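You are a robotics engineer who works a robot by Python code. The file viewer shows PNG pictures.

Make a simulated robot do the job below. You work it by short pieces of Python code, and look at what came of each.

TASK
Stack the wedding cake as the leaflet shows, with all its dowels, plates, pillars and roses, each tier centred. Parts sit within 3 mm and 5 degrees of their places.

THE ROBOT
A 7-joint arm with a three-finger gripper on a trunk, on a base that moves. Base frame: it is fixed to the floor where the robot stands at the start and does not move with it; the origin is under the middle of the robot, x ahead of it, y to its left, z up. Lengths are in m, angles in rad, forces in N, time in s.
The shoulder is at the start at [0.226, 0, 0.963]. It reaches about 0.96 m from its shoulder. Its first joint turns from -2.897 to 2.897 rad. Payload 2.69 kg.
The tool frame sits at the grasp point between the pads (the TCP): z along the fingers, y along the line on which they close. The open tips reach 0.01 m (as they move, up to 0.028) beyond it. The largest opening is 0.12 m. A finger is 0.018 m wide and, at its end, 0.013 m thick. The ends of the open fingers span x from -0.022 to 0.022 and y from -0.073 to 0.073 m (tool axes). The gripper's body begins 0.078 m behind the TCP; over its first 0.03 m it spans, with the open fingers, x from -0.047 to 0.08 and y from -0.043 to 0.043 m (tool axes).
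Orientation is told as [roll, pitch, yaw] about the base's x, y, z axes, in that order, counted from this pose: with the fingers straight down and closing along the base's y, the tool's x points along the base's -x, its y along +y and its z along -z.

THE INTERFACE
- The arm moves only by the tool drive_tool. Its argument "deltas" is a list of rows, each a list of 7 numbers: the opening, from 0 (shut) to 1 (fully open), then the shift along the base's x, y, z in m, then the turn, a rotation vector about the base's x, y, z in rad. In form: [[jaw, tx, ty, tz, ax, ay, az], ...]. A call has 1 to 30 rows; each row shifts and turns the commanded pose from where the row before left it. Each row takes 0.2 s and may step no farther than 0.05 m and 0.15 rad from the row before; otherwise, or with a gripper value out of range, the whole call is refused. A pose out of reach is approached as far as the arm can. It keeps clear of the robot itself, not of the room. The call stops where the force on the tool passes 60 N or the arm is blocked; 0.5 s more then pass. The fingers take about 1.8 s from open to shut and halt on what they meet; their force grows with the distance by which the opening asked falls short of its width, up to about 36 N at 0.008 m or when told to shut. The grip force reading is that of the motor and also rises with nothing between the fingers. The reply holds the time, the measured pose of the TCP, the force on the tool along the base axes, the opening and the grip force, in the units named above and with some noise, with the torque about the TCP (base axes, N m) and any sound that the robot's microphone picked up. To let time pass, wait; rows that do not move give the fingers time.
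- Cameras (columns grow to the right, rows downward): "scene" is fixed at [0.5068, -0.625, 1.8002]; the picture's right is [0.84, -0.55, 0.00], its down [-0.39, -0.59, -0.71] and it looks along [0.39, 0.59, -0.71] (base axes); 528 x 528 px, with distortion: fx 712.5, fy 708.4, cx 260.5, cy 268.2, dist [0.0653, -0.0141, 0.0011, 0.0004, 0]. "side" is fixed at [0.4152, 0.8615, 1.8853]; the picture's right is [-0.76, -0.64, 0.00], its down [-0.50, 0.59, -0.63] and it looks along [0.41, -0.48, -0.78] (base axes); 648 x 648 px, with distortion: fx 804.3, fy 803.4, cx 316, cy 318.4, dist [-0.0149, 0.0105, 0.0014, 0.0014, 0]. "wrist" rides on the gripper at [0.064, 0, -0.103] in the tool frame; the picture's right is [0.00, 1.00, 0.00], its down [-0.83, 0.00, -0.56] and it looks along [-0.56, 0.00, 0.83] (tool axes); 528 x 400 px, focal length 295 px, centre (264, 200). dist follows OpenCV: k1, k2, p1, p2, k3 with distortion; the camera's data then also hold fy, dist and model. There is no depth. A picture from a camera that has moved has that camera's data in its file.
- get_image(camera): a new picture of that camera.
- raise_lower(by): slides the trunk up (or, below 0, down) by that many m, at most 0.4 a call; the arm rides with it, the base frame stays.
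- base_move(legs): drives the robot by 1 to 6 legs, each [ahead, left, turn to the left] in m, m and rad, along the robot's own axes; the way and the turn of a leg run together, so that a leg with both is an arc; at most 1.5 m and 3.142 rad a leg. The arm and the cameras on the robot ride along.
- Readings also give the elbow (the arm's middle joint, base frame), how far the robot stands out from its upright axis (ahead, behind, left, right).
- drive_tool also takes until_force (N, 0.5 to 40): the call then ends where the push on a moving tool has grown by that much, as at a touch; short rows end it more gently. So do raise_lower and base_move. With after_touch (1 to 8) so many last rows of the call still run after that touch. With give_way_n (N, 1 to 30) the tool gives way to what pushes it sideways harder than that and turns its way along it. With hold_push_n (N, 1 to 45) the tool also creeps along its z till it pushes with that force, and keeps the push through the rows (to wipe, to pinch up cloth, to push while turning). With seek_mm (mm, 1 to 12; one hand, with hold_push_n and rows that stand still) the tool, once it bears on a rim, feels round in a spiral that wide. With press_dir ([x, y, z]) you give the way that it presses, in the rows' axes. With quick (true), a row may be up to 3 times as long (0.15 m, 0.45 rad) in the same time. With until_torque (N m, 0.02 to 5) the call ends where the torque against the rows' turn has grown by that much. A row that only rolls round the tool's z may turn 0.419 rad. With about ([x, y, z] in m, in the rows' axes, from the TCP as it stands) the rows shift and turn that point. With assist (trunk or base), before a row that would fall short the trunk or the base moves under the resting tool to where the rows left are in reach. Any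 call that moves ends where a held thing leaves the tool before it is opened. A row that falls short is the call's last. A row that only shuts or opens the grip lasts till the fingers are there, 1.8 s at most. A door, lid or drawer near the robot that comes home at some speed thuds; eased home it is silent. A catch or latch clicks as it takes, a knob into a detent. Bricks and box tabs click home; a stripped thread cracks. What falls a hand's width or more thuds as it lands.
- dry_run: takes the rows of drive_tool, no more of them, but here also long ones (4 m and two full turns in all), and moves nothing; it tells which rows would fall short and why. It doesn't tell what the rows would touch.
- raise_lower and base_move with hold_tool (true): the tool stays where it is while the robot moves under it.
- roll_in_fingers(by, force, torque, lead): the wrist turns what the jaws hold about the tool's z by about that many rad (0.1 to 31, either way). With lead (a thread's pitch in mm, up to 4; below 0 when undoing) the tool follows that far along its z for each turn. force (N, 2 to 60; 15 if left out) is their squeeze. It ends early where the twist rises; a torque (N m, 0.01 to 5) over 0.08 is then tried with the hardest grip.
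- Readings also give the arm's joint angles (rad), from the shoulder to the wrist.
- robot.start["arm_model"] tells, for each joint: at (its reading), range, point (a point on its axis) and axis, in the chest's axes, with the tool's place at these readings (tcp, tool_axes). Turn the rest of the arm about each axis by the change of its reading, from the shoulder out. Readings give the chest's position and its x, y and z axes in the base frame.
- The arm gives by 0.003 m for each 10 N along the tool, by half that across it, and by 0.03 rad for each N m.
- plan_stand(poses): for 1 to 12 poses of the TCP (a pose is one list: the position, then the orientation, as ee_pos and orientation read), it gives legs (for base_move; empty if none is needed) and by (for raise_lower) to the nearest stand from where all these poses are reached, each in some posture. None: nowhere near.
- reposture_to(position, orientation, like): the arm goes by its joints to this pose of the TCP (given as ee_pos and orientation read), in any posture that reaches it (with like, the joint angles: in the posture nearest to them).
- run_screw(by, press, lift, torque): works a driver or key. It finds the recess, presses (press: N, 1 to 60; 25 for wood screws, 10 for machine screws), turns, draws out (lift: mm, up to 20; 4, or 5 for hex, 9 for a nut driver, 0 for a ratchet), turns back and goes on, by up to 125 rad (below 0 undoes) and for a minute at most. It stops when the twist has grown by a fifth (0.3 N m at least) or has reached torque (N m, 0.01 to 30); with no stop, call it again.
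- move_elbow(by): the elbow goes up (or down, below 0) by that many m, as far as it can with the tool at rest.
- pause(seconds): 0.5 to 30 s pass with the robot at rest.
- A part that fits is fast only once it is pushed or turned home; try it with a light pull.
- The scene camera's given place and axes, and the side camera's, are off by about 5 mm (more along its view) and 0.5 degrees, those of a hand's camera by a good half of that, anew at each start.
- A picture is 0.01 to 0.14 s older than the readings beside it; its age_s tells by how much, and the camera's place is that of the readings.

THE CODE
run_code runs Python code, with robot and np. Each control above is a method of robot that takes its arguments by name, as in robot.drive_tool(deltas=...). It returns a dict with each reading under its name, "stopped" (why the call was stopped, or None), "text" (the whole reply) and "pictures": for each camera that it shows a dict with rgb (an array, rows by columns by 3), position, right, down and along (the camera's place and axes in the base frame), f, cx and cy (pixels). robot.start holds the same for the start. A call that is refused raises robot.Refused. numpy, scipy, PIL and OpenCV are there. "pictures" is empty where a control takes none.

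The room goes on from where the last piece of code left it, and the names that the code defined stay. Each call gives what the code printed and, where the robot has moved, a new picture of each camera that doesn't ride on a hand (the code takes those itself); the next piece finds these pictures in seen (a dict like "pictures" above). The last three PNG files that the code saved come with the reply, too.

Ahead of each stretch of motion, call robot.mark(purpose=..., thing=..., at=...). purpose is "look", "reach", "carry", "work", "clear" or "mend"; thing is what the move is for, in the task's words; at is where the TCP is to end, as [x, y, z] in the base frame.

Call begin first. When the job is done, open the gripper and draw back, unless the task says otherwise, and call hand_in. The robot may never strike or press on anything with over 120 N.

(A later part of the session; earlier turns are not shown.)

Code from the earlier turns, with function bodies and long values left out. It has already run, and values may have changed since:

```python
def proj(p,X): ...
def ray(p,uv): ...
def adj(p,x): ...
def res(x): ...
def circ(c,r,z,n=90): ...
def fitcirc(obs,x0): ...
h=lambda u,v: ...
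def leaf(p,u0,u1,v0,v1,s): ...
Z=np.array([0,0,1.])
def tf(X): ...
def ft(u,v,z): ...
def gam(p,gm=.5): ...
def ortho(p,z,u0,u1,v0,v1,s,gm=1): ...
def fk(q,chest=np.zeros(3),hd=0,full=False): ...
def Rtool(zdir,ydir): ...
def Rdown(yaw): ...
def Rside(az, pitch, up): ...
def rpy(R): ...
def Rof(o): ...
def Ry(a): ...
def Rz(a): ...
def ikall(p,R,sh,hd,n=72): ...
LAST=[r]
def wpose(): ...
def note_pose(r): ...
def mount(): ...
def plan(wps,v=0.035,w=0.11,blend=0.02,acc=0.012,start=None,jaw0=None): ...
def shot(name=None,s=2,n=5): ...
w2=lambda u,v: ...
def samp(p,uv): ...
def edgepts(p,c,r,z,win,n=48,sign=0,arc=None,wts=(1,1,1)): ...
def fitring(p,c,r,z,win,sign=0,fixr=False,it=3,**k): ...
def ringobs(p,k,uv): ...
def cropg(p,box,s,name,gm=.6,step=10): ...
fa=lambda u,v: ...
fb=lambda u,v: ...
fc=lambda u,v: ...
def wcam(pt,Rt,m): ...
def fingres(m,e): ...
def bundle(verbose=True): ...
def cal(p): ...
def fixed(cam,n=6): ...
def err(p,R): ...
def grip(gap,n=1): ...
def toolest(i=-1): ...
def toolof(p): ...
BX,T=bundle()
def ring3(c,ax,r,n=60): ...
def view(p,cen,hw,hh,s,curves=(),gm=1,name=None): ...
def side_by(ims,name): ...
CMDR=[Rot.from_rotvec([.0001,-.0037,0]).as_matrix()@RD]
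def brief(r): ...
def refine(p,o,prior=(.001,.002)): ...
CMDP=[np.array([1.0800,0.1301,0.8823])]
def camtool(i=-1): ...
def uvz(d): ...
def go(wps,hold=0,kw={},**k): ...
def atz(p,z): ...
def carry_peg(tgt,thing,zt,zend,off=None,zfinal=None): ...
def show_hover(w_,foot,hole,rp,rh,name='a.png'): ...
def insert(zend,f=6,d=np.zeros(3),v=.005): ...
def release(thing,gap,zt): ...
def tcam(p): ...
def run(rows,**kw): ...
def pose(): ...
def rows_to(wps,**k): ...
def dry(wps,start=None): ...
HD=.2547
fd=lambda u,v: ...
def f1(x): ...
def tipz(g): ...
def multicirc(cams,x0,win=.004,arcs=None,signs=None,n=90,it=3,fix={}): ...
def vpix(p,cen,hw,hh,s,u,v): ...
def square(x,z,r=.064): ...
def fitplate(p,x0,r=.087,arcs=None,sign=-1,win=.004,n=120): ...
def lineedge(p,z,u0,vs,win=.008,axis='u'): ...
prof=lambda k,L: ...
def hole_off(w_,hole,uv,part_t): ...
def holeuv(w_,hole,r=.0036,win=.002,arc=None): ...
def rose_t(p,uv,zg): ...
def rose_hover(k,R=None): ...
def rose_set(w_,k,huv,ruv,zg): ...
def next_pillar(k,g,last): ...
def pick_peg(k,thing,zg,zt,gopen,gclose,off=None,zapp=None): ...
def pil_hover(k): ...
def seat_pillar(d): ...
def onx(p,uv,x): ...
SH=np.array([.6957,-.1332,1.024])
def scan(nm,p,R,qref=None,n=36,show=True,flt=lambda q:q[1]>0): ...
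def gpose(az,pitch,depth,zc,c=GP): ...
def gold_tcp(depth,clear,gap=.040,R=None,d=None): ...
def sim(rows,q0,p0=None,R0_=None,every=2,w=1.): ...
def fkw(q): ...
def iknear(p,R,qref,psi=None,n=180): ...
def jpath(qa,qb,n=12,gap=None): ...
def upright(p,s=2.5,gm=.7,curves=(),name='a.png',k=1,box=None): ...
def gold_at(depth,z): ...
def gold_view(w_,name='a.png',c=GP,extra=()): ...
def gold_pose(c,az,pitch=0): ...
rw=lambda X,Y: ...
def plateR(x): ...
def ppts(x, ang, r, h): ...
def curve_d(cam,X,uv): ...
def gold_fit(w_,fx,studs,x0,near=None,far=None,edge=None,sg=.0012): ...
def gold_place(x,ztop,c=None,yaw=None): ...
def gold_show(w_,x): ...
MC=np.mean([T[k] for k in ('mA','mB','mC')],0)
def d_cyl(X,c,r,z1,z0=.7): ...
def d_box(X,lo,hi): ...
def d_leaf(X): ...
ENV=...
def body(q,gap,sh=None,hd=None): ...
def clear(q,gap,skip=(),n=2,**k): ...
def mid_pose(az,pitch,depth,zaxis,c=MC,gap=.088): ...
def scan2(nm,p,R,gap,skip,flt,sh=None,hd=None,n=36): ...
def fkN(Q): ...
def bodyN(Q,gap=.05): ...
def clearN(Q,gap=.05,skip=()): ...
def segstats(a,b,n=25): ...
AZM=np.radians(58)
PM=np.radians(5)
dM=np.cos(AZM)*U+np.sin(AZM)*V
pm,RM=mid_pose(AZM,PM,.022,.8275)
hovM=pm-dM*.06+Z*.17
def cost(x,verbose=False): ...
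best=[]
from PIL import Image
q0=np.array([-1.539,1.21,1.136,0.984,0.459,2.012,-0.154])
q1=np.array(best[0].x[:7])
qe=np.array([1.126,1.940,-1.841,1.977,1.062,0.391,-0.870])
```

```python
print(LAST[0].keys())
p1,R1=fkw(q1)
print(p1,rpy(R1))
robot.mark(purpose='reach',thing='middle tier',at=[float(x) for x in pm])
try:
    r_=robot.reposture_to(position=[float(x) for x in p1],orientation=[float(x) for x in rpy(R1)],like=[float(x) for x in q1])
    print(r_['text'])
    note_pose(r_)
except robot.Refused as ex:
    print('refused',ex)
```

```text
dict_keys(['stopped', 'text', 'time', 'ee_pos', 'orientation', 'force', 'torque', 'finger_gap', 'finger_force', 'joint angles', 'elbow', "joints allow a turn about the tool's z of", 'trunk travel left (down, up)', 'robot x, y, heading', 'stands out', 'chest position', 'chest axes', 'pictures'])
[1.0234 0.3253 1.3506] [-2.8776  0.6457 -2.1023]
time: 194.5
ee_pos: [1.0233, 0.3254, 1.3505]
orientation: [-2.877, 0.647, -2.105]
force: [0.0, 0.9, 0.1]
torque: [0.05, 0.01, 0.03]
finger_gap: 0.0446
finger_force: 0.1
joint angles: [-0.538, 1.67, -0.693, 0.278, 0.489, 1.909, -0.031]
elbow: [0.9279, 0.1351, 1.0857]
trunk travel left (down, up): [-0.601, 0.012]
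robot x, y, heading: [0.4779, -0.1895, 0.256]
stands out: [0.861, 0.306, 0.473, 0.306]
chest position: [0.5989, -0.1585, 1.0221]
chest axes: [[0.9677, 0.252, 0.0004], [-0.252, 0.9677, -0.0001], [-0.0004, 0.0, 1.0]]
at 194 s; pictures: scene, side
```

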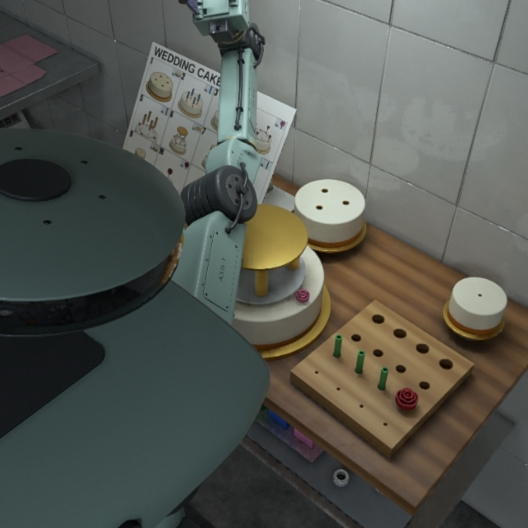

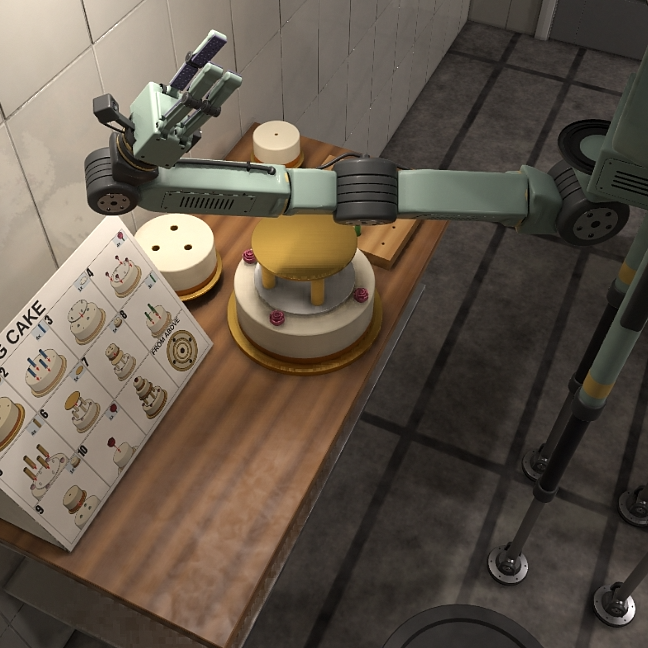

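```python
qa=np.array(r_['joint angles'])
mn=min(clear(qa+(qe-qa)*s_,0.05,n=1)[0][0] for s_ in np.linspace(0,1,21))
print('min clear',mn)
if mn>0.05:
    try:
        r_=robot.reposture_to(position=[float(x) for x in hovM],orientation=[float(x) for x in rpy(RM)],like=[float(x) for x in qe])
        print(r_['text'])
        note_pose(r_)
        CMDP[0]=hovM.copy(); CMDR[0]=RM.copy()
        print(toolest())
        w_=shot('mid_hover')
    except robot.Refused as ex:
        print('refused',ex)
```

```text
min clear 0.076
time: 198.4
ee_pos: [1.2187, 0.1189, 0.9988]
orientation: [-1.489, -0.001, 2.847]
force: [0.1, 0.5, 0.4]
torque: [0.01, 0.03, 0.02]
finger_gap: 0.0446
finger_force: 0.0
joint angles: [1.138, 1.887, -1.803, 1.974, 0.951, 0.353, -0.792]
elbow: [0.9401, -0.3794, 1.1258]
trunk travel left (down, up): [-0.601, 0.012]
robot x, y, heading: [0.4779, -0.1895, 0.256]
stands out: [0.828, 0.306, 0.306, 0.377]
chest position: [0.5993, -0.1583, 1.0242]
chest axes: [[0.9677, 0.252, 0.0], [-0.252, 0.9677, 0.0], [0.0, 0.0, 1.0]]
(array([1.2187, 0.1189, 0.9988]), array([[ 0.957 , -0.0248,  0.2889],
       [-0.29  , -0.0779,  0.9539],
       [-0.0012, -0.9966, -0.0818]]))
Traceback (most recent call last):
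  File "code74", line 12, in <module>
    w_=shot('mid_hover')
  File "code9", line 57, in shot
    if name: Image.fromarray(cv2.resize(p['rgb'],None,fx=s,fy=s,interpolation=cv2.INTER_CUBIC)).save(name)
             ~~~~~~~~~~~~~~~~~~~~~~~~~~~~~~~~~~~~~~~~~~~~~~~~~~~~~~~~~~~~~~~~~~~~~~~~~~~~~~~~~~~~~~~^^^^^^
ValueError: unknown file extension:
at 198 s; pictures: scene, side
```

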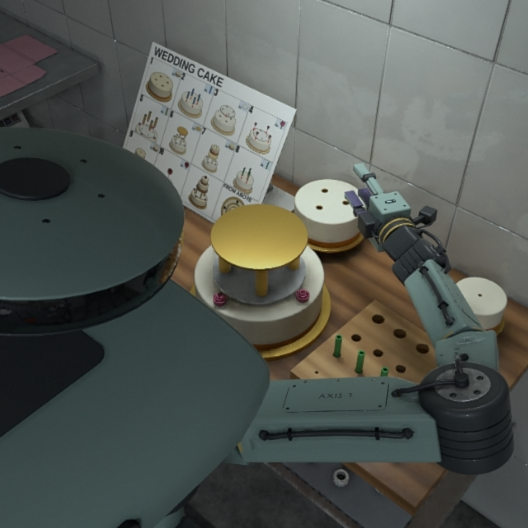

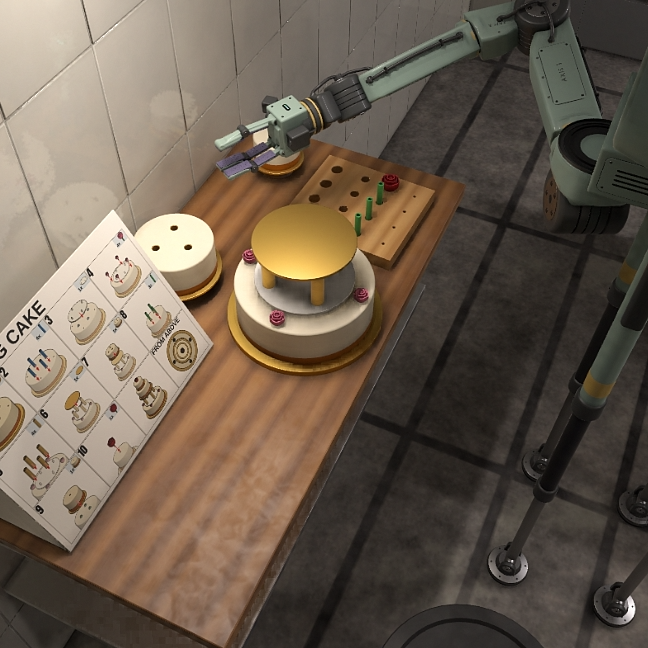

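```python
w_=shot('/tmp/a.png')
qh=np.array(r_['joint angles'])
pre=pm-dM*0.04
print('pre',tf(pre),'pm',tf(pm))
rows_=rows_to([(pre+Z*0.03,RM,0.088)],v=0.03)
print(len(rows_))
try:
    out=sim(rows_,qh)
    print(out)
except Exception as ex:
    print('sim',ex)
print(dry([(pre,RM,0.088),(pm,RM,0.088)]))
```

```text
pre [[ 0.1867 -0.0753  0.8294]] pm [[ 0.2079 -0.0414  0.8294]]
7
0 tcp [ 0.177 -0.091  0.992] wr [ 0.05 -0.29  1.01] el [-0.22 -0.5   1.12] [ 1.14  1.86 -1.8   1.98  0.92  0.33 -0.79] 0.3 0.03
2 tcp [ 0.18  -0.086  0.944] wr [ 0.06 -0.28  0.96] el [-0.21 -0.51  1.07] [ 1.12  1.71 -1.83  1.95  0.8   0.28 -0.8 ] 0.45 0.08
4 tcp [ 0.185 -0.078  0.885] wr [ 0.06 -0.28  0.91] el [-0.2  -0.51  1.01] [ 1.09  1.55 -1.87  1.9   0.64  0.26 -0.79] 0.61 0.09
6 tcp [ 0.187 -0.075  0.859] wr [ 0.06 -0.27  0.88] el [-0.19 -0.5   0.99] [ 1.07  1.51 -1.91  1.87  0.69  0.28 -0.88] 0.65 0.02
[ 1.0703  1.5143 -1.9057  1.8703  0.6868  0.2809 -0.8816]
Traceback (most recent call last):
  File "code75", line 13, in <module>
    print(dry([(pre,RM,0.088),(pm,RM,0.088)]))
          ~~~^^^^^^^^^^^^^^^^^^^^^^^^^^^^^^^^
  File "code30", line 10, in dry
    for q,Rn in wps:
        ^^^^
ValueError: too many values to unpack (expected 2)
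at 198 s; pictures: a.png
```

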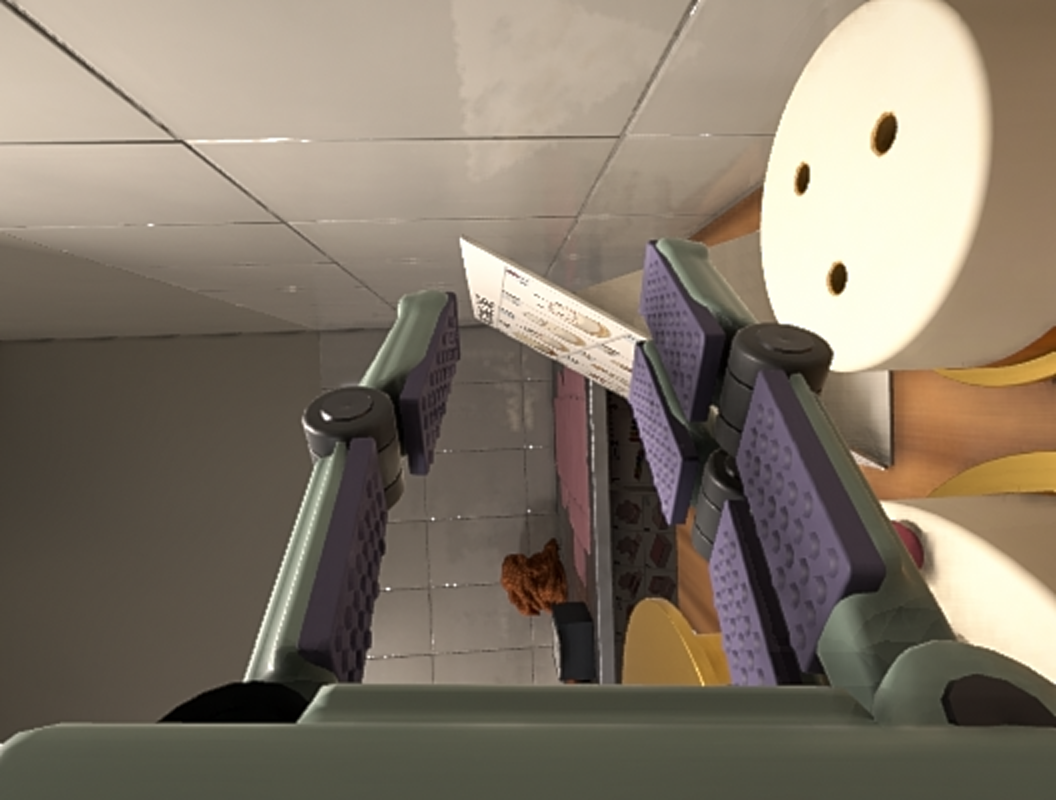

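```python
for nm_,p_ in [('pre+5',pm-dM*0.05+Z*0.055),('pre',pre),('pm',pm)]:
    print(nm_)
    for psi_ in [-85,-75,-65,-55,-48]:
        try:
            q_=iknear(p_,RM,np.array([0.82,1.72,-2.17,1.77,1.37,0.54,-1.37]),psi=np.radians(psi_))
            print(psi_,np.round(q_,2) if not isinstance(q_,tuple) else q_, clear(q_ if not isinstance(q_,tuple) else q_[0],0.088,skip=('mid',),n=4))
        except Exception as ex: print(psi_,ex)
```

```text
pre+5
-85 invalid index to scalar variable.
-75 invalid index to scalar variable.
-65 invalid index to scalar variable.
-55 invalid index to scalar variable.
-48 invalid index to scalar variable.
pre
-85 invalid index to scalar variable.
-75 invalid index to scalar variable.
-65 invalid index to scalar variable.
-55 invalid index to scalar variable.
-48 invalid index to scalar variable.
pm
-85 invalid index to scalar variable.
-75 invalid index to scalar variable.
-65 invalid index to scalar variable.
-55 invalid index to scalar variable.
-48 invalid index to scalar variable.
at 198 s; pictures: none, as the robot has not moved
```

```python
print(iknear(pm,RM,np.array([0.82,1.72,-2.17,1.77,1.37,0.54,-1.37]),psi=-60))
print(iknear(pm,RM,np.array([0.82,1.72,-2.17,1.77,1.37,0.54,-1.37])))
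print(ikall(pm,RM,SH,HD,36)[:4])
```

```text
(np.float64(0.3908620298563359), array([ 0.8181,  1.7195, -2.1748,  1.7722,  1.3694,  0.5437, -1.3739]), array([ 1.0147, -0.3004,  1.0575]), np.float64(-1.0471975511965979))
(np.float64(0.3908620298563359), array([ 0.8181,  1.7195, -2.1748,  1.7722,  1.3694,  0.5437, -1.3739]), array([ 1.0147, -0.3004,  1.0575]), np.float64(-1.0471975511965979))
[(np.float64(0.4808249458770737), array([ 0.0726,  0.3363,  0.    ,  1.7722,  1.2337, -1.2137, -2.5211]), array([ 0.8453, -0.1057,  0.6958]), np.float64(-3.141592653589793)), (np.float64(0.7933854277077339), array([ 0.0726,  0.3363,  0.    ,  1.7722, -1.9079,  1.2137,  0.6204]), array([ 0.8453, -0.1057,  0.6958]), np.float64(-3.141592653589793)), (np.float64(0.5232258203699844), array([ 0.4555,  0.3684, -0.4704,  1.7722,  1.3268, -1.0843, -2.4787]), array([ 0.8547, -0.1492,  0.6995]), np.float64(-2.9670597283903604)), (np.float64(0.7934081526336283), array([ 0.4555,  0.3684, -0.4704,  1.7722, -1.8148,  1.0843,  0.6628]), array([ 0.8547, -0.1492,  0.6995]), np.float64(-2.9670597283903604))]
at 198 s; pictures: none, as the robot has not moved
```

```python
qref=np.array([0.82,1.72,-2.17,1.77,1.37,0.54,-1.37])
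def psis(p_,R_,gap,skip,rng=(-90,-40),n=72,qr=qref,k=4):
    for m_,q_,el_,ps_ in ikall(p_,R_,SH,HD,n):
        if rng[0]<=np.degrees(ps_)<=rng[1] and np.sign(q_[5])==np.sign(qr[5]):
            print('  ',round(np.degrees(ps_)),'m%.2f'%m_,q_.round(2),'elz %.3f'%el_[2],clear(q_,gap,skip=skip,n=k))
for nm_,p_ in [('pre+5',pm-dM*0.05+Z*0.055),('pre',pre),('pm',pm)]:
    print(nm_); psis(p_,RM,0.088,('mid',))
```

```text
pre+5
   -90 m0.66 [ 1.14  1.42 -1.78  1.91  0.04  0.23 -0.27] elz 0.964 [(0.037, 'green', 'forearm'), (0.038, 'cake', 'body'), (0.054, 'red', 'forearm'), (0.061, 'rack', 'wrist')]
   -85 m0.66 [ 1.12  1.49 -1.83  1.91  0.39  0.24 -0.58] elz 0.988 [(0.038, 'cake', 'body'), (0.038, 'green', 'wrist'), (0.058, 'red', 'forearm'), (0.062, 'rack', 'body')]
   -80 m0.60 [ 1.1   1.56 -1.88  1.91  0.67  0.28 -0.82] elz 1.010 [(0.038, 'cake', 'body'), (0.038, 'green', 'wrist'), (0.062, 'rack', 'body'), (0.063, 'board', 'finger')]
   -75 m0.53 [ 1.08  1.63 -1.93  1.91  0.88  0.33 -0.99] elz 1.033 [(0.038, 'cake', 'body'), (0.038, 'green', 'wrist'), (0.062, 'rack', 'body'), (0.063, 'board', 'finger')]
   -70 m0.47 [ 1.05  1.7  -1.98  1.91  1.04  0.39 -1.11] elz 1.055 [(0.038, 'cake', 'body'), (0.039, 'green', 'wrist'), (0.062, 'rack', 'body'), (0.063, 'board', 'finger')]
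   -65 m0.40 [ 1.02  1.76 -2.04  1.91  1.17  0.45 -1.19] elz 1.076 [(0.038, 'cake', 'body'), (0.04, 'green', 'wrist'), (0.062, 'rack', 'body'), (0.063, 'board', 'finger')]
   -60 m0.34 [ 0.99  1.82 -2.1   1.91  1.26  0.52 -1.24] elz 1.097 [(0.038, 'cake', 'body'), (0.041, 'green', 'wrist'), (0.062, 'rack', 'body'), (0.063, 'board', 'finger')]
   -55 m0.28 [ 0.95  1.88 -2.16  1.91  1.34  0.58 -1.27] elz 1.116 [(0.038, 'cake', 'body'), (0.041, 'green', 'wrist'), (0.062, 'rack', 'body'), (0.063, 'board', 'finger')]
   -50 m0.22 [ 0.9   1.94 -2.22  1.91  1.41  0.65 -1.3 ] elz 1.135 [(0.038, 'cake', 'body'), (0.041, 'green', 'wrist'), (0.062, 'rack', 'body'), (0.063, 'board', 'finger')]
   -45 m0.17 [ 0.86  2.   -2.29  1.91  1.48  0.72 -1.31] elz 1.152 [(0.038, 'cake', 'body'), (0.041, 'green', 'wrist'), (0.062, 'rack', 'body'), (0.063, 'board', 'finger')]
   -40 m0.12 [ 0.8   2.05 -2.37  1.91  1.53  0.8  -1.32] elz 1.167 [(0.038, 'cake', 'body'), (0.041, 'green', 'wrist'), (0.062, 'rack', 'body'), (0.063, 'board', 'finger')]
pre
   -90 m0.70 [ 1.1   1.35 -1.86  1.83  0.22  0.25 -0.55] elz 0.937 [(-0.007, 'green', 'forearm'), (0.008, 'rack', 'wrist'), (0.008, 'red', 'forearm'), (0.011, 'table', 'finger')]
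   -85 m0.66 [ 1.08  1.42 -1.91  1.83  0.52  0.28 -0.8 ] elz 0.958 [(-0.003, 'green', 'forearm'), (0.009, 'rack', 'body'), (0.011, 'table', 'finger'), (0.014, 'red', 'forearm')]
   -80 m0.61 [ 1.05  1.49 -1.96  1.83  0.75  0.32 -0.99] elz 0.980 [(0.001, 'green', 'forearm'), (0.009, 'rack', 'body'), (0.011, 'table', 'finger'), (0.019, 'red', 'forearm')]
   -75 m0.55 [ 1.02  1.55 -2.01  1.83  0.93  0.37 -1.12] elz 1.001 [(0.005, 'green', 'forearm'), (0.009, 'rack', 'body'), (0.011, 'table', 'finger'), (0.024, 'red', 'forearm')]
   -70 m0.50 [ 0.99  1.61 -2.07  1.83  1.07  0.43 -1.22] elz 1.022 [(0.009, 'green', 'forearm'), (0.009, 'rack', 'body'), (0.011, 'table', 'finger'), (0.027, 'board', 'body')]
   -65 m0.44 [ 0.96  1.67 -2.12  1.83  1.19  0.49 -1.28] elz 1.041 [(0.009, 'rack', 'body'), (0.011, 'table', 'finger'), (0.013, 'green', 'forearm'), (0.027, 'board', 'body')]
   -60 m0.39 [ 0.92  1.73 -2.18  1.83  1.28  0.56 -1.33] elz 1.061 [(0.009, 'rack', 'body'), (0.011, 'table', 'finger'), (0.016, 'green', 'forearm'), (0.027, 'board', 'body')]
   -55 m0.33 [ 0.88  1.78 -2.24  1.83  1.36  0.62 -1.36] elz 1.079 [(0.009, 'rack', 'body'), (0.011, 'table', 'finger'), (0.017, 'green', 'wrist'), (0.027, 'board', 'body')]
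   -50 m0.26 [ 0.83  1.84 -2.3   1.83  1.43  0.69 -1.38] elz 1.096 [(0.009, 'rack', 'body'), (0.011, 'table', 'finger'), (0.017, 'green', 'wrist'), (0.027, 'board', 'body')]
   -45 m0.19 [ 0.78  1.89 -2.37  1.83  1.49  0.76 -1.39] elz 1.112 [(0.009, 'rack', 'body'), (0.011, 'table', 'finger'), (0.017, 'green', 'wrist'), (0.027, 'board', 'body')]
   -40 m0.12 [ 0.73  1.93 -2.44  1.83  1.55  0.83 -1.4 ] elz 1.126 [(0.009, 'rack', 'body'), (0.011, 'table', 'finger'), (0.017, 'green', 'wrist'), (0.027, 'board', 'body')]
pm
   -90 m0.72 [ 0.99  1.35 -1.85  1.77  0.35  0.22 -0.66] elz 0.937 [(-0.001, 'green', 'forearm'), (0.009, 'rack', 'wrist'), (0.011, 'table', 'finger'), (0.015, 'red', 'forearm')]
   -85 m0.67 [ 0.97  1.42 -1.9   1.77  0.66  0.25 -0.91] elz 0.958 [(0.005, 'green', 'forearm'), (0.011, 'table', 'finger'), (0.012, 'rack', 'body'), (0.024, 'board', 'body')]
   -80 m0.62 [ 0.95  1.48 -1.95  1.77  0.89  0.3  -1.09] elz 0.979 [(0.011, 'green', 'forearm'), (0.011, 'table', 'finger'), (0.012, 'rack', 'body'), (0.024, 'board', 'body')]
   -75 m0.56 [ 0.92  1.54 -2.    1.77  1.05  0.35 -1.21] elz 0.999 [(0.011, 'table', 'finger'), (0.012, 'rack', 'body'), (0.017, 'green', 'forearm'), (0.024, 'board', 'body')]
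   -70 m0.51 [ 0.89  1.6  -2.06  1.77  1.18  0.41 -1.29] elz 1.019 [(0.011, 'table', 'finger'), (0.012, 'rack', 'body'), (0.023, 'green', 'forearm'), (0.024, 'board', 'body')]
   -65 m0.45 [ 0.86  1.66 -2.12  1.77  1.29  0.48 -1.34] elz 1.039 [(0.011, 'table', 'finger'), (0.012, 'rack', 'body'), (0.024, 'board', 'body'), (0.028, 'cake', 'body')]
   -60 m0.39 [ 0.82  1.72 -2.17  1.77  1.37  0.54 -1.37] elz 1.058 [(0.011, 'table', 'finger'), (0.012, 'rack', 'body'), (0.024, 'board', 'body'), (0.028, 'cake', 'body')]
   -55 m0.33 [ 0.78  1.77 -2.24  1.77  1.44  0.61 -1.39] elz 1.075 [(0.011, 'table', 'finger'), (0.012, 'rack', 'body'), (0.024, 'board', 'body'), (0.028, 'cake', 'body')]
   -50 m0.26 [ 0.73  1.83 -2.3   1.77  1.51  0.68 -1.41] elz 1.092 [(0.011, 'table', 'finger'), (0.012, 'rack', 'body'), (0.024, 'board', 'body'), (0.028, 'cake', 'body')]
   -45 m0.19 [ 0.68  1.87 -2.37  1.77  1.56  0.75 -1.41] elz 1.107 [(0.011, 'table', 'finger'), (0.012, 'rack', 'body'), (0.024, 'board', 'body'), (0.028, 'cake', 'body')]
   -40 m0.12 [ 0.63  1.92 -2.44  1.77  1.62  0.81 -1.41] elz 1.122 [(0.011, 'table', 'finger'), (0.012, 'rack', 'body'), (0.024, 'board', 'body'), (0.028, 'cake', 'body')]
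at 198 s; pictures: none, as the robot has not moved
```

```python
P1=pm-dM*0.045+Z*0.09
_,qP1,el_,ps_=iknear(P1,RM,qref,psi=-50)
print(qP1,el_,np.degrees(ps_))
print(min(clear(qh+(qP1-qh)*s_,0.045,n=1)[0] for s_ in np.linspace(0,1,11)))
print([tf(fkw(qh+(qP1-qh)*s_)[0]).round(3).tolist() for s_ in np.linspace(0,1,5)])
r_=robot.reposture_to(position=[float(x) for x in P1],orientation=[float(x) for x in rpy(RM)],like=[float(x) for x in qP1])
note_pose(r_); CMDP[0]=P1.copy(); CMDR[0]=RM.copy()
print(r_['text'])
if r_['elbow'][2]>1.12 and r_['stopped'] is None and np.linalg.norm(np.array(r_['ee_pos'])-P1)<0.004:
    P2=pm-dM*0.033+Z*0.022
    r_=go([(P2,RM,0.088)],v=0.02)
    print(LAST[0]['text'])
    w_=shot('/tmp/a.png')
```

```text
[ 0.9251  2.0014 -2.1638  1.93    1.4209  0.625  -1.2411] [ 0.9767 -0.3186  1.1564] -49.99999999999999
(0.027, 'mid', 'finger')
[[[0.176, -0.092, 0.999]], [[0.174, -0.082, 0.975]], [[0.175, -0.077, 0.954]], [[0.178, -0.076, 0.936]], [[0.184, -0.08, 0.919]]]
time: 199.4
ee_pos: [1.223, 0.1346, 0.9196]
orientation: [-1.484, -0.002, 2.843]
force: [1.0, 1.3, 0.6]
torque: [0.0, -0.02, 0.01]
finger_gap: 0.0446
finger_force: 0.0
joint angles: [0.972, 1.923, -2.086, 1.93, 1.344, 0.539, -1.22]
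elbow: [0.9747, -0.3371, 1.1326]
trunk travel left (down, up): [-0.601, 0.012]
robot x, y, heading: [0.4779, -0.1895, 0.256]
stands out: [0.836, 0.306, 0.306, 0.346]
chest position: [0.5986, -0.1599, 1.0253]
chest axes: [[0.9677, 0.2519, 0.0], [-0.2519, 0.9677, 0.0], [0.0, 0.0, 1.0]]
t 200.9 pos [1.2265, 0.1469, 0.8502] ori [-1.484, 0.0, 2.843] F [-0.2, -0.2, -0.7] T [0.04, -0.01, -0.01] gap 0.0883 gf 0.1 
      ee-cmd [ 0.55  0.48 -1.17] cam-cmd [ 0.4  -0.94  0.93]
time: 200.9
ee_pos: [1.2265, 0.1469, 0.8502]
orientation: [-1.484, 0.0, 2.843]
force: [-0.2, -0.2, -0.7]
torque: [0.04, -0.01, -0.01]
finger_gap: 0.0883
finger_force: 0.1
joint angles: [0.927, 1.752, -2.131, 1.854, 1.292, 0.52, -1.309]
elbow: [0.9938, -0.3351, 1.0714]
joints allow a turn about the tool's z of: [4.363, -3.665]
trunk travel left (down, up): [-0.601, 0.012]
robot x, y, heading: [0.4779, -0.1895, 0.256]
stands out: [0.838, 0.306, 0.306, 0.347]
chest position: [0.5992, -0.1603, 1.0224]
chest axes: [[0.9677, 0.252, 0.0], [-0.252, 0.9677, 0.0], [0.0, 0.0, 1.0]]
at 201 s; pictures: scene, side, a.png
```

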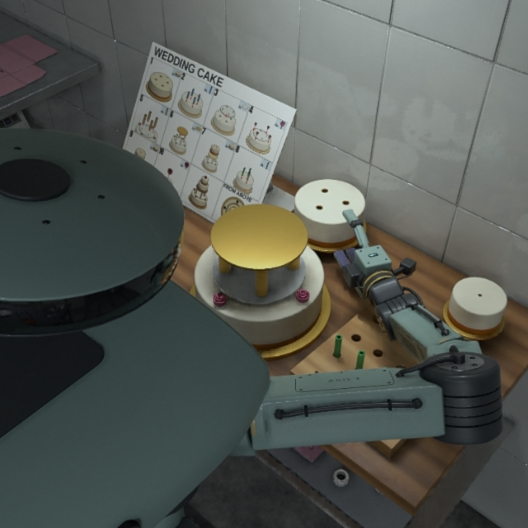

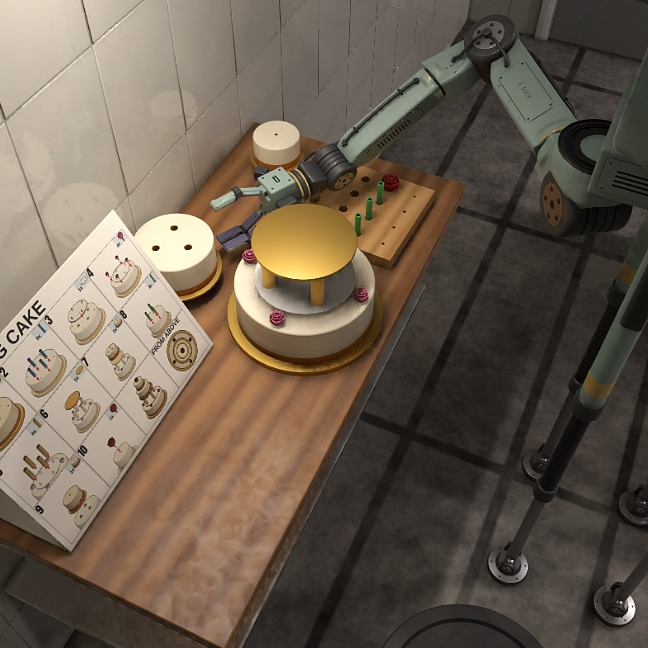

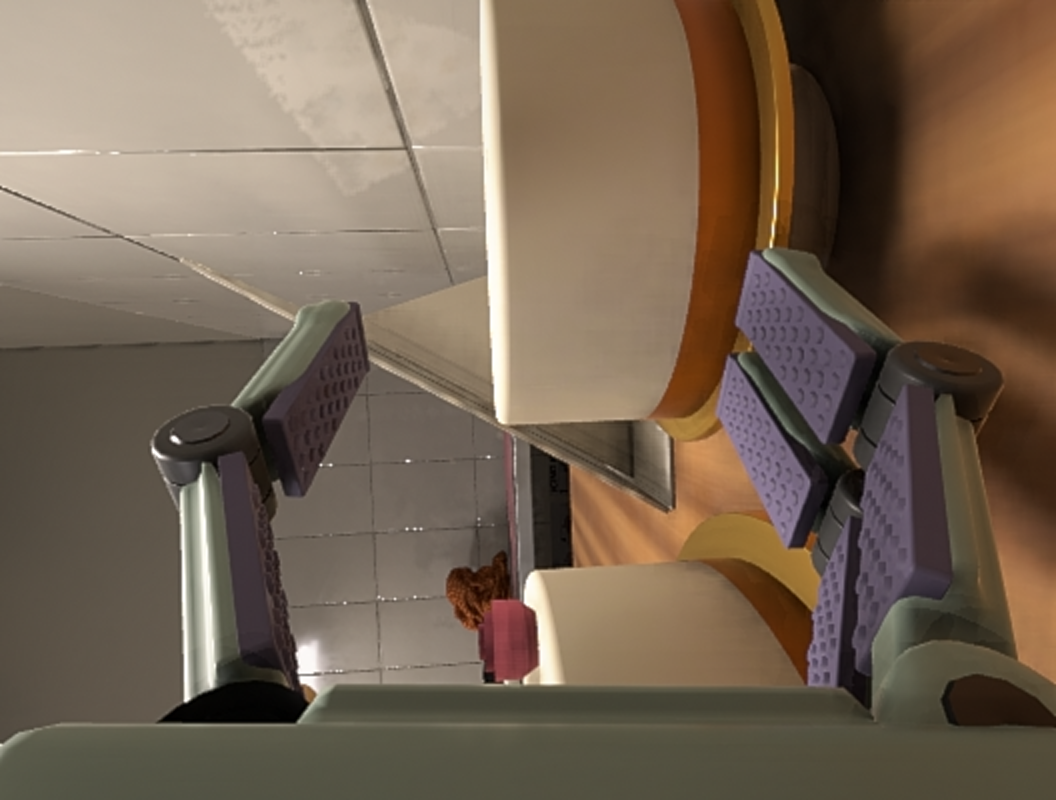

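```python
import cv2
def overlay(p,curves,name,s=2,pts=()):
    im=cv2.resize(np.ascontiguousarray(p['rgb']).astype(np.uint8),None,fx=s,fy=s,interpolation=cv2.INTER_CUBIC)
    cols=[(255,0,0),(0,255,0),(0,128,255),(255,0,255),(0,255,255),(255,255,0)]
    for i_,X in enumerate(curves):
        uv=np.asarray(proj(p,np.asarray(X))).reshape(-1,2)
        for u_,v_ in uv:
            x_,y_=int(round((u_+.5)*s-.5)),int(round((v_+.5)*s-.5))
            if 0<=x_<im.shape[1] and 0<=y_<im.shape[0]: cv2.circle(im,(x_,y_),1,cols[i_%6],-1)
    Image.fromarray(im).save(name)
print(w_.keys())
cv_=[circ(MC,0.0728,0.8606,120),circ(MC,0.081,0.793,120),circ(MC,0.081,0.789,120),circ(MC,0.049,0.758,120),circ(MC,0.0728,0.793,120)]
overlay(w_,cv_,'/tmp/a.png',s=3)
print(clear(np.array(LAST[0]['joint angles']),0.088,skip=(),n=5))
```

```text
dict_keys(['position', 'right', 'down', 'along', 'f', 'cx', 'cy', 'age_s', 'rgb', 'f64', 'tool', 'gap'])
[(0.012, 'mid', 'finger'), (0.027, 'green', 'wrist'), (0.032, 'cake', 'body'), (0.032, 'rack', 'body'), (0.034, 'table', 'finger')]
at 201 s; pictures: a.png
```

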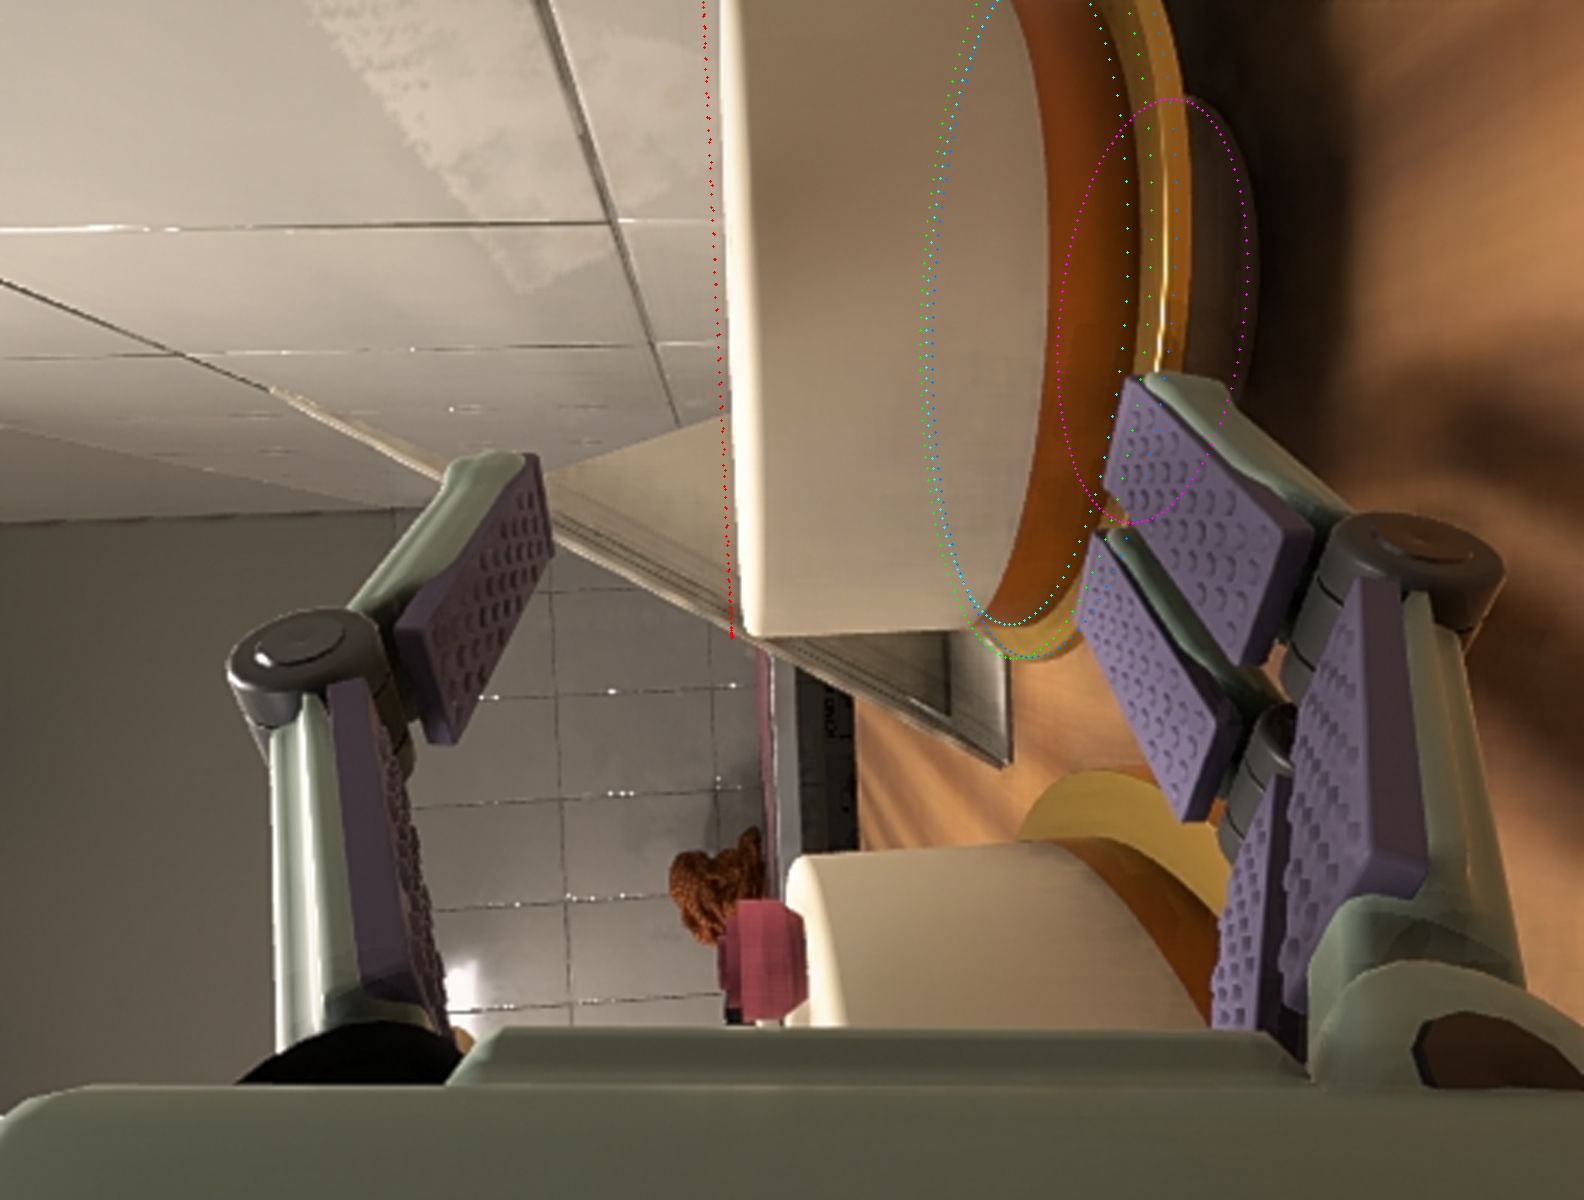

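```python
pm2=pm-Z*0.001
P3=pm2-dM*0.028
r_=go([(P3,RM,0.088)],kw=dict(until_force=4),v=0.01)
print(LAST[0]['text'])
w_=shot()
overlay(w_,cv_,'/tmp/a.png',s=3)
print(clear(np.array(LAST[0]['joint angles']),0.088,skip=(),n=5))
```

```text
t 202.3 pos [1.2263, 0.1508, 0.8286] ori [-1.484, -0.002, 2.843] F [0.7, -0.8, -0.7] T [0.04, 0.0, -0.01] gap 0.0883 gf 0.1 
      ee-cmd [-1.28  0.06  0.23] cam-cmd [-0.79  0.73  0.29]
time: 202.3
ee_pos: [1.2263, 0.1508, 0.8286]
orientation: [-1.484, -0.002, 2.843]
force: [0.7, -0.8, -0.7]
torque: [0.04, 0.0, -0.01]
finger_gap: 0.0883
finger_force: 0.1
joint angles: [0.901, 1.716, -2.159, 1.824, 1.297, 0.532, -1.342]
elbow: [1.0009, -0.3263, 1.0517]
joints allow a turn about the tool's z of: [4.363, -3.665]
trunk travel left (down, up): [-0.601, 0.012]
robot x, y, heading: [0.4779, -0.1895, 0.256]
stands out: [0.84, 0.306, 0.306, 0.342]
chest position: [0.5997, -0.1595, 1.0205]
chest axes: [[0.9677, 0.252, 0.0001], [-0.252, 0.9677, 0.0001], [-0.0001, -0.0001, 1.0]]
[(0.007, 'mid', 'finger'), (0.012, 'rack', 'body'), (0.013, 'table', 'finger'), (0.021, 'green', 'forearm'), (0.027, 'board', 'body')]
at 202 s; pictures: scene, side, a.png
```

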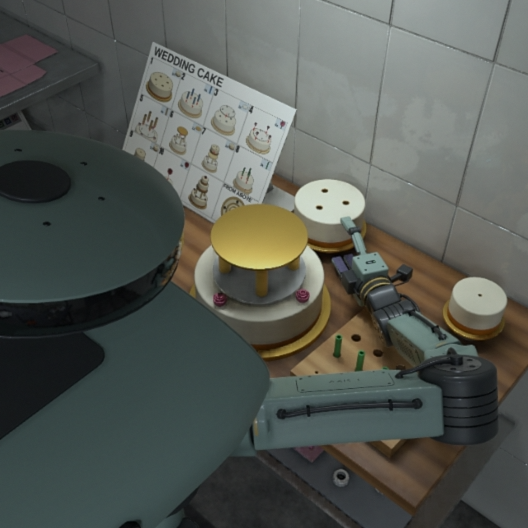

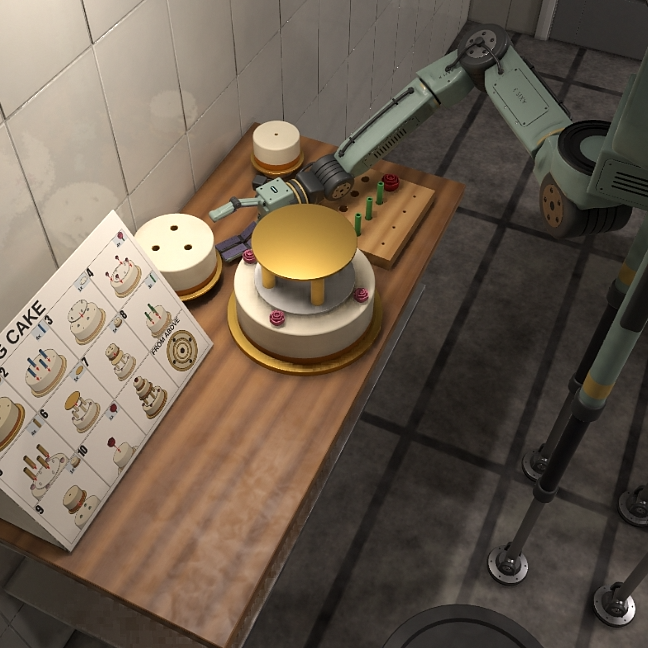

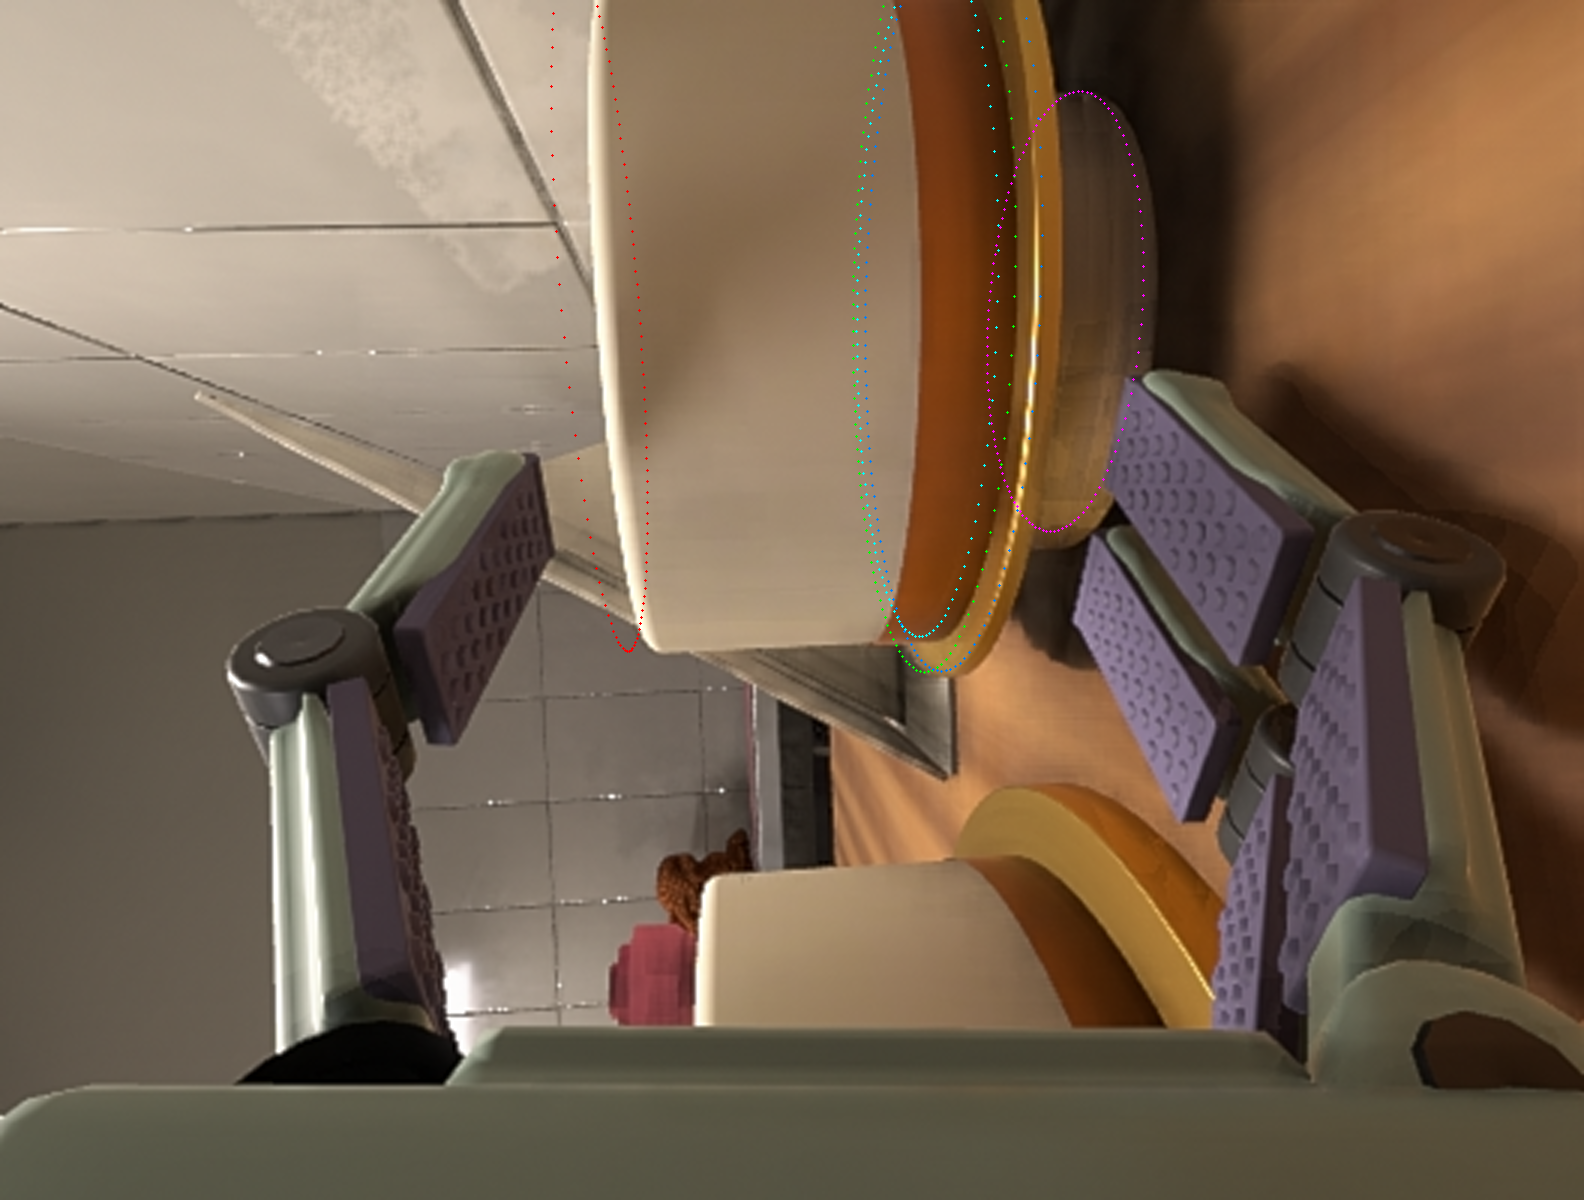

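```python
print(w_['tool'])
tp,tR=w_['tool']
g_=0.0883; tz=tipz(g_)
pts_t=np.array([[0.022,g_/2,tz],[0.004,g_/2,tz],[-0.004,g_/2,tz],[-0.022,g_/2,tz],[0.009,-g_/2,tz],[-0.009,-g_/2,tz]])
print(tz,(np.asarray(proj(w_,tp+pts_t@tR.T))+.5)*3-.5)
ct=tcam(w_)
print((np.asarray(proj(ct,pts_t))+.5)*3-.5)
# measured pad tip corners (3x image)
meas={(0.022,1):(1129,378),(0.004,1):(1102,488),(-0.004,1):(1093,532),(-0.022,1):(1074,621),(0.009,-1):(541,456),(-0.009,-1):(555,552)}
for (x_,sg),uv in meas.items():
    uv=(np.array(uv)+.5)/3-.5
    d_=np.asarray(ray(ct,uv)).reshape(-1)[-3:]; o_=np.asarray(ct['position'])
    t_=(x_-o_[0])/d_[0]; print(x_,sg,(o_+t_*d_).round(4))
# board underside rim in tool frame, assuming the rim's plan position is right
for uv in [(1060,378),(1062,280),(1058,150),(1046,470),(1020,600)]:
    uv=(np.array(uv)+.5)/3-.5
    d_=np.asarray(ray(w_,uv)).reshape(-1)[-3:]; o_=np.asarray(w_['position'])
    ts=np.linspace(0.05,0.3,2501); X=o_+ts[:,None]*d_
    i_=np.argmax(np.linalg.norm(X[:,:2]-MC[:2],axis=1)<0.081)
    print(X[i_].round(4),((X[i_]-tp)@tR).round(4))
```

```text
(array([1.2266, 0.1511, 0.8286]), array([[ 0.9558, -0.027 ,  0.2926],
       [-0.2939, -0.0823,  0.9523],
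       [-0.0016, -0.9962, -0.0866]]))
0.0214221978839789 [[1101.0224  363.3703]
 [1077.815   477.6782]
 [1068.5599  523.264 ]
 [1049.7327  615.9974]
 [ 499.5018  444.932 ]
 [ 519.4404  547.9845]]
[[1128.8663  375.1817]
 [1104.3571  486.7155]
 [1094.5584  531.3062]
 [1074.5823  622.2113]
 [ 537.6785  454.8324]
 [ 554.6882  555.2752]]
0.022 1 [0.022  0.0438 0.0202]
0.004 1 [0.004  0.0436 0.021 ]
-0.004 1 [-0.004   0.0438  0.0212]
-0.022 1 [-0.022   0.0441  0.0218]
0.009 -1 [ 0.009  -0.0435  0.021 ]
-0.009 -1 [-0.009  -0.0443  0.0225]
[1.2504 0.1706 0.7851] [0.017  0.0411 0.0292]
[1.2645 0.1704 0.7858] [0.0306 0.04   0.0332]
[1.2827 0.174  0.7862] [0.0469 0.0388 0.0419]
[1.2359 0.1732 0.7854] [0.0024 0.0409 0.0275]
[1.2102 0.1858 0.7841] [-0.0259  0.0419  0.0321]
at 202 s; pictures: none, as the robot has not moved
```

```python
wc=cal(w_)
print((np.asarray(proj(wc,tp+pts_t@tR.T))+.5)*3-.5)
overlay(wc,cv_,'/tmp/a.png',s=3)
for uv in [(1060,378),(1062,280),(1058,150),(1046,470),(1020,600)]:
    uv=(np.array(uv)+.5)/3-.5
    d_=np.asarray(ray(wc,uv)).reshape(-1)[-3:]; o_=np.asarray(wc['position'])
    ts=np.linspace(0.05,0.3,2501); X=o_+ts[:,None]*d_
    i_=np.argmax(np.linalg.norm(X[:,:2]-MC[:2],axis=1)<0.081)
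    print(X[i_].round(4),((X[i_]-tp)@tR).round(4))
```

```text
[[1128.8663  375.1817]
 [1104.3571  486.7155]
 [1094.5584  531.3062]
 [1074.5823  622.2113]
 [ 537.6785  454.8324]
 [ 554.6882  555.2752]]
[1.2521 0.1704 0.7896] [0.0188 0.0366 0.0292]
[1.2665 0.1706 0.7901] [0.0324 0.0356 0.0336]
[1.285  0.1747 0.7904] [0.0489 0.0345 0.0429]
[1.2375 0.1728 0.79  ] [0.0041 0.0363 0.0272]
[1.212  0.1845 0.7891] [-0.0238  0.037   0.031 ]
at 202 s; pictures: a.png
```

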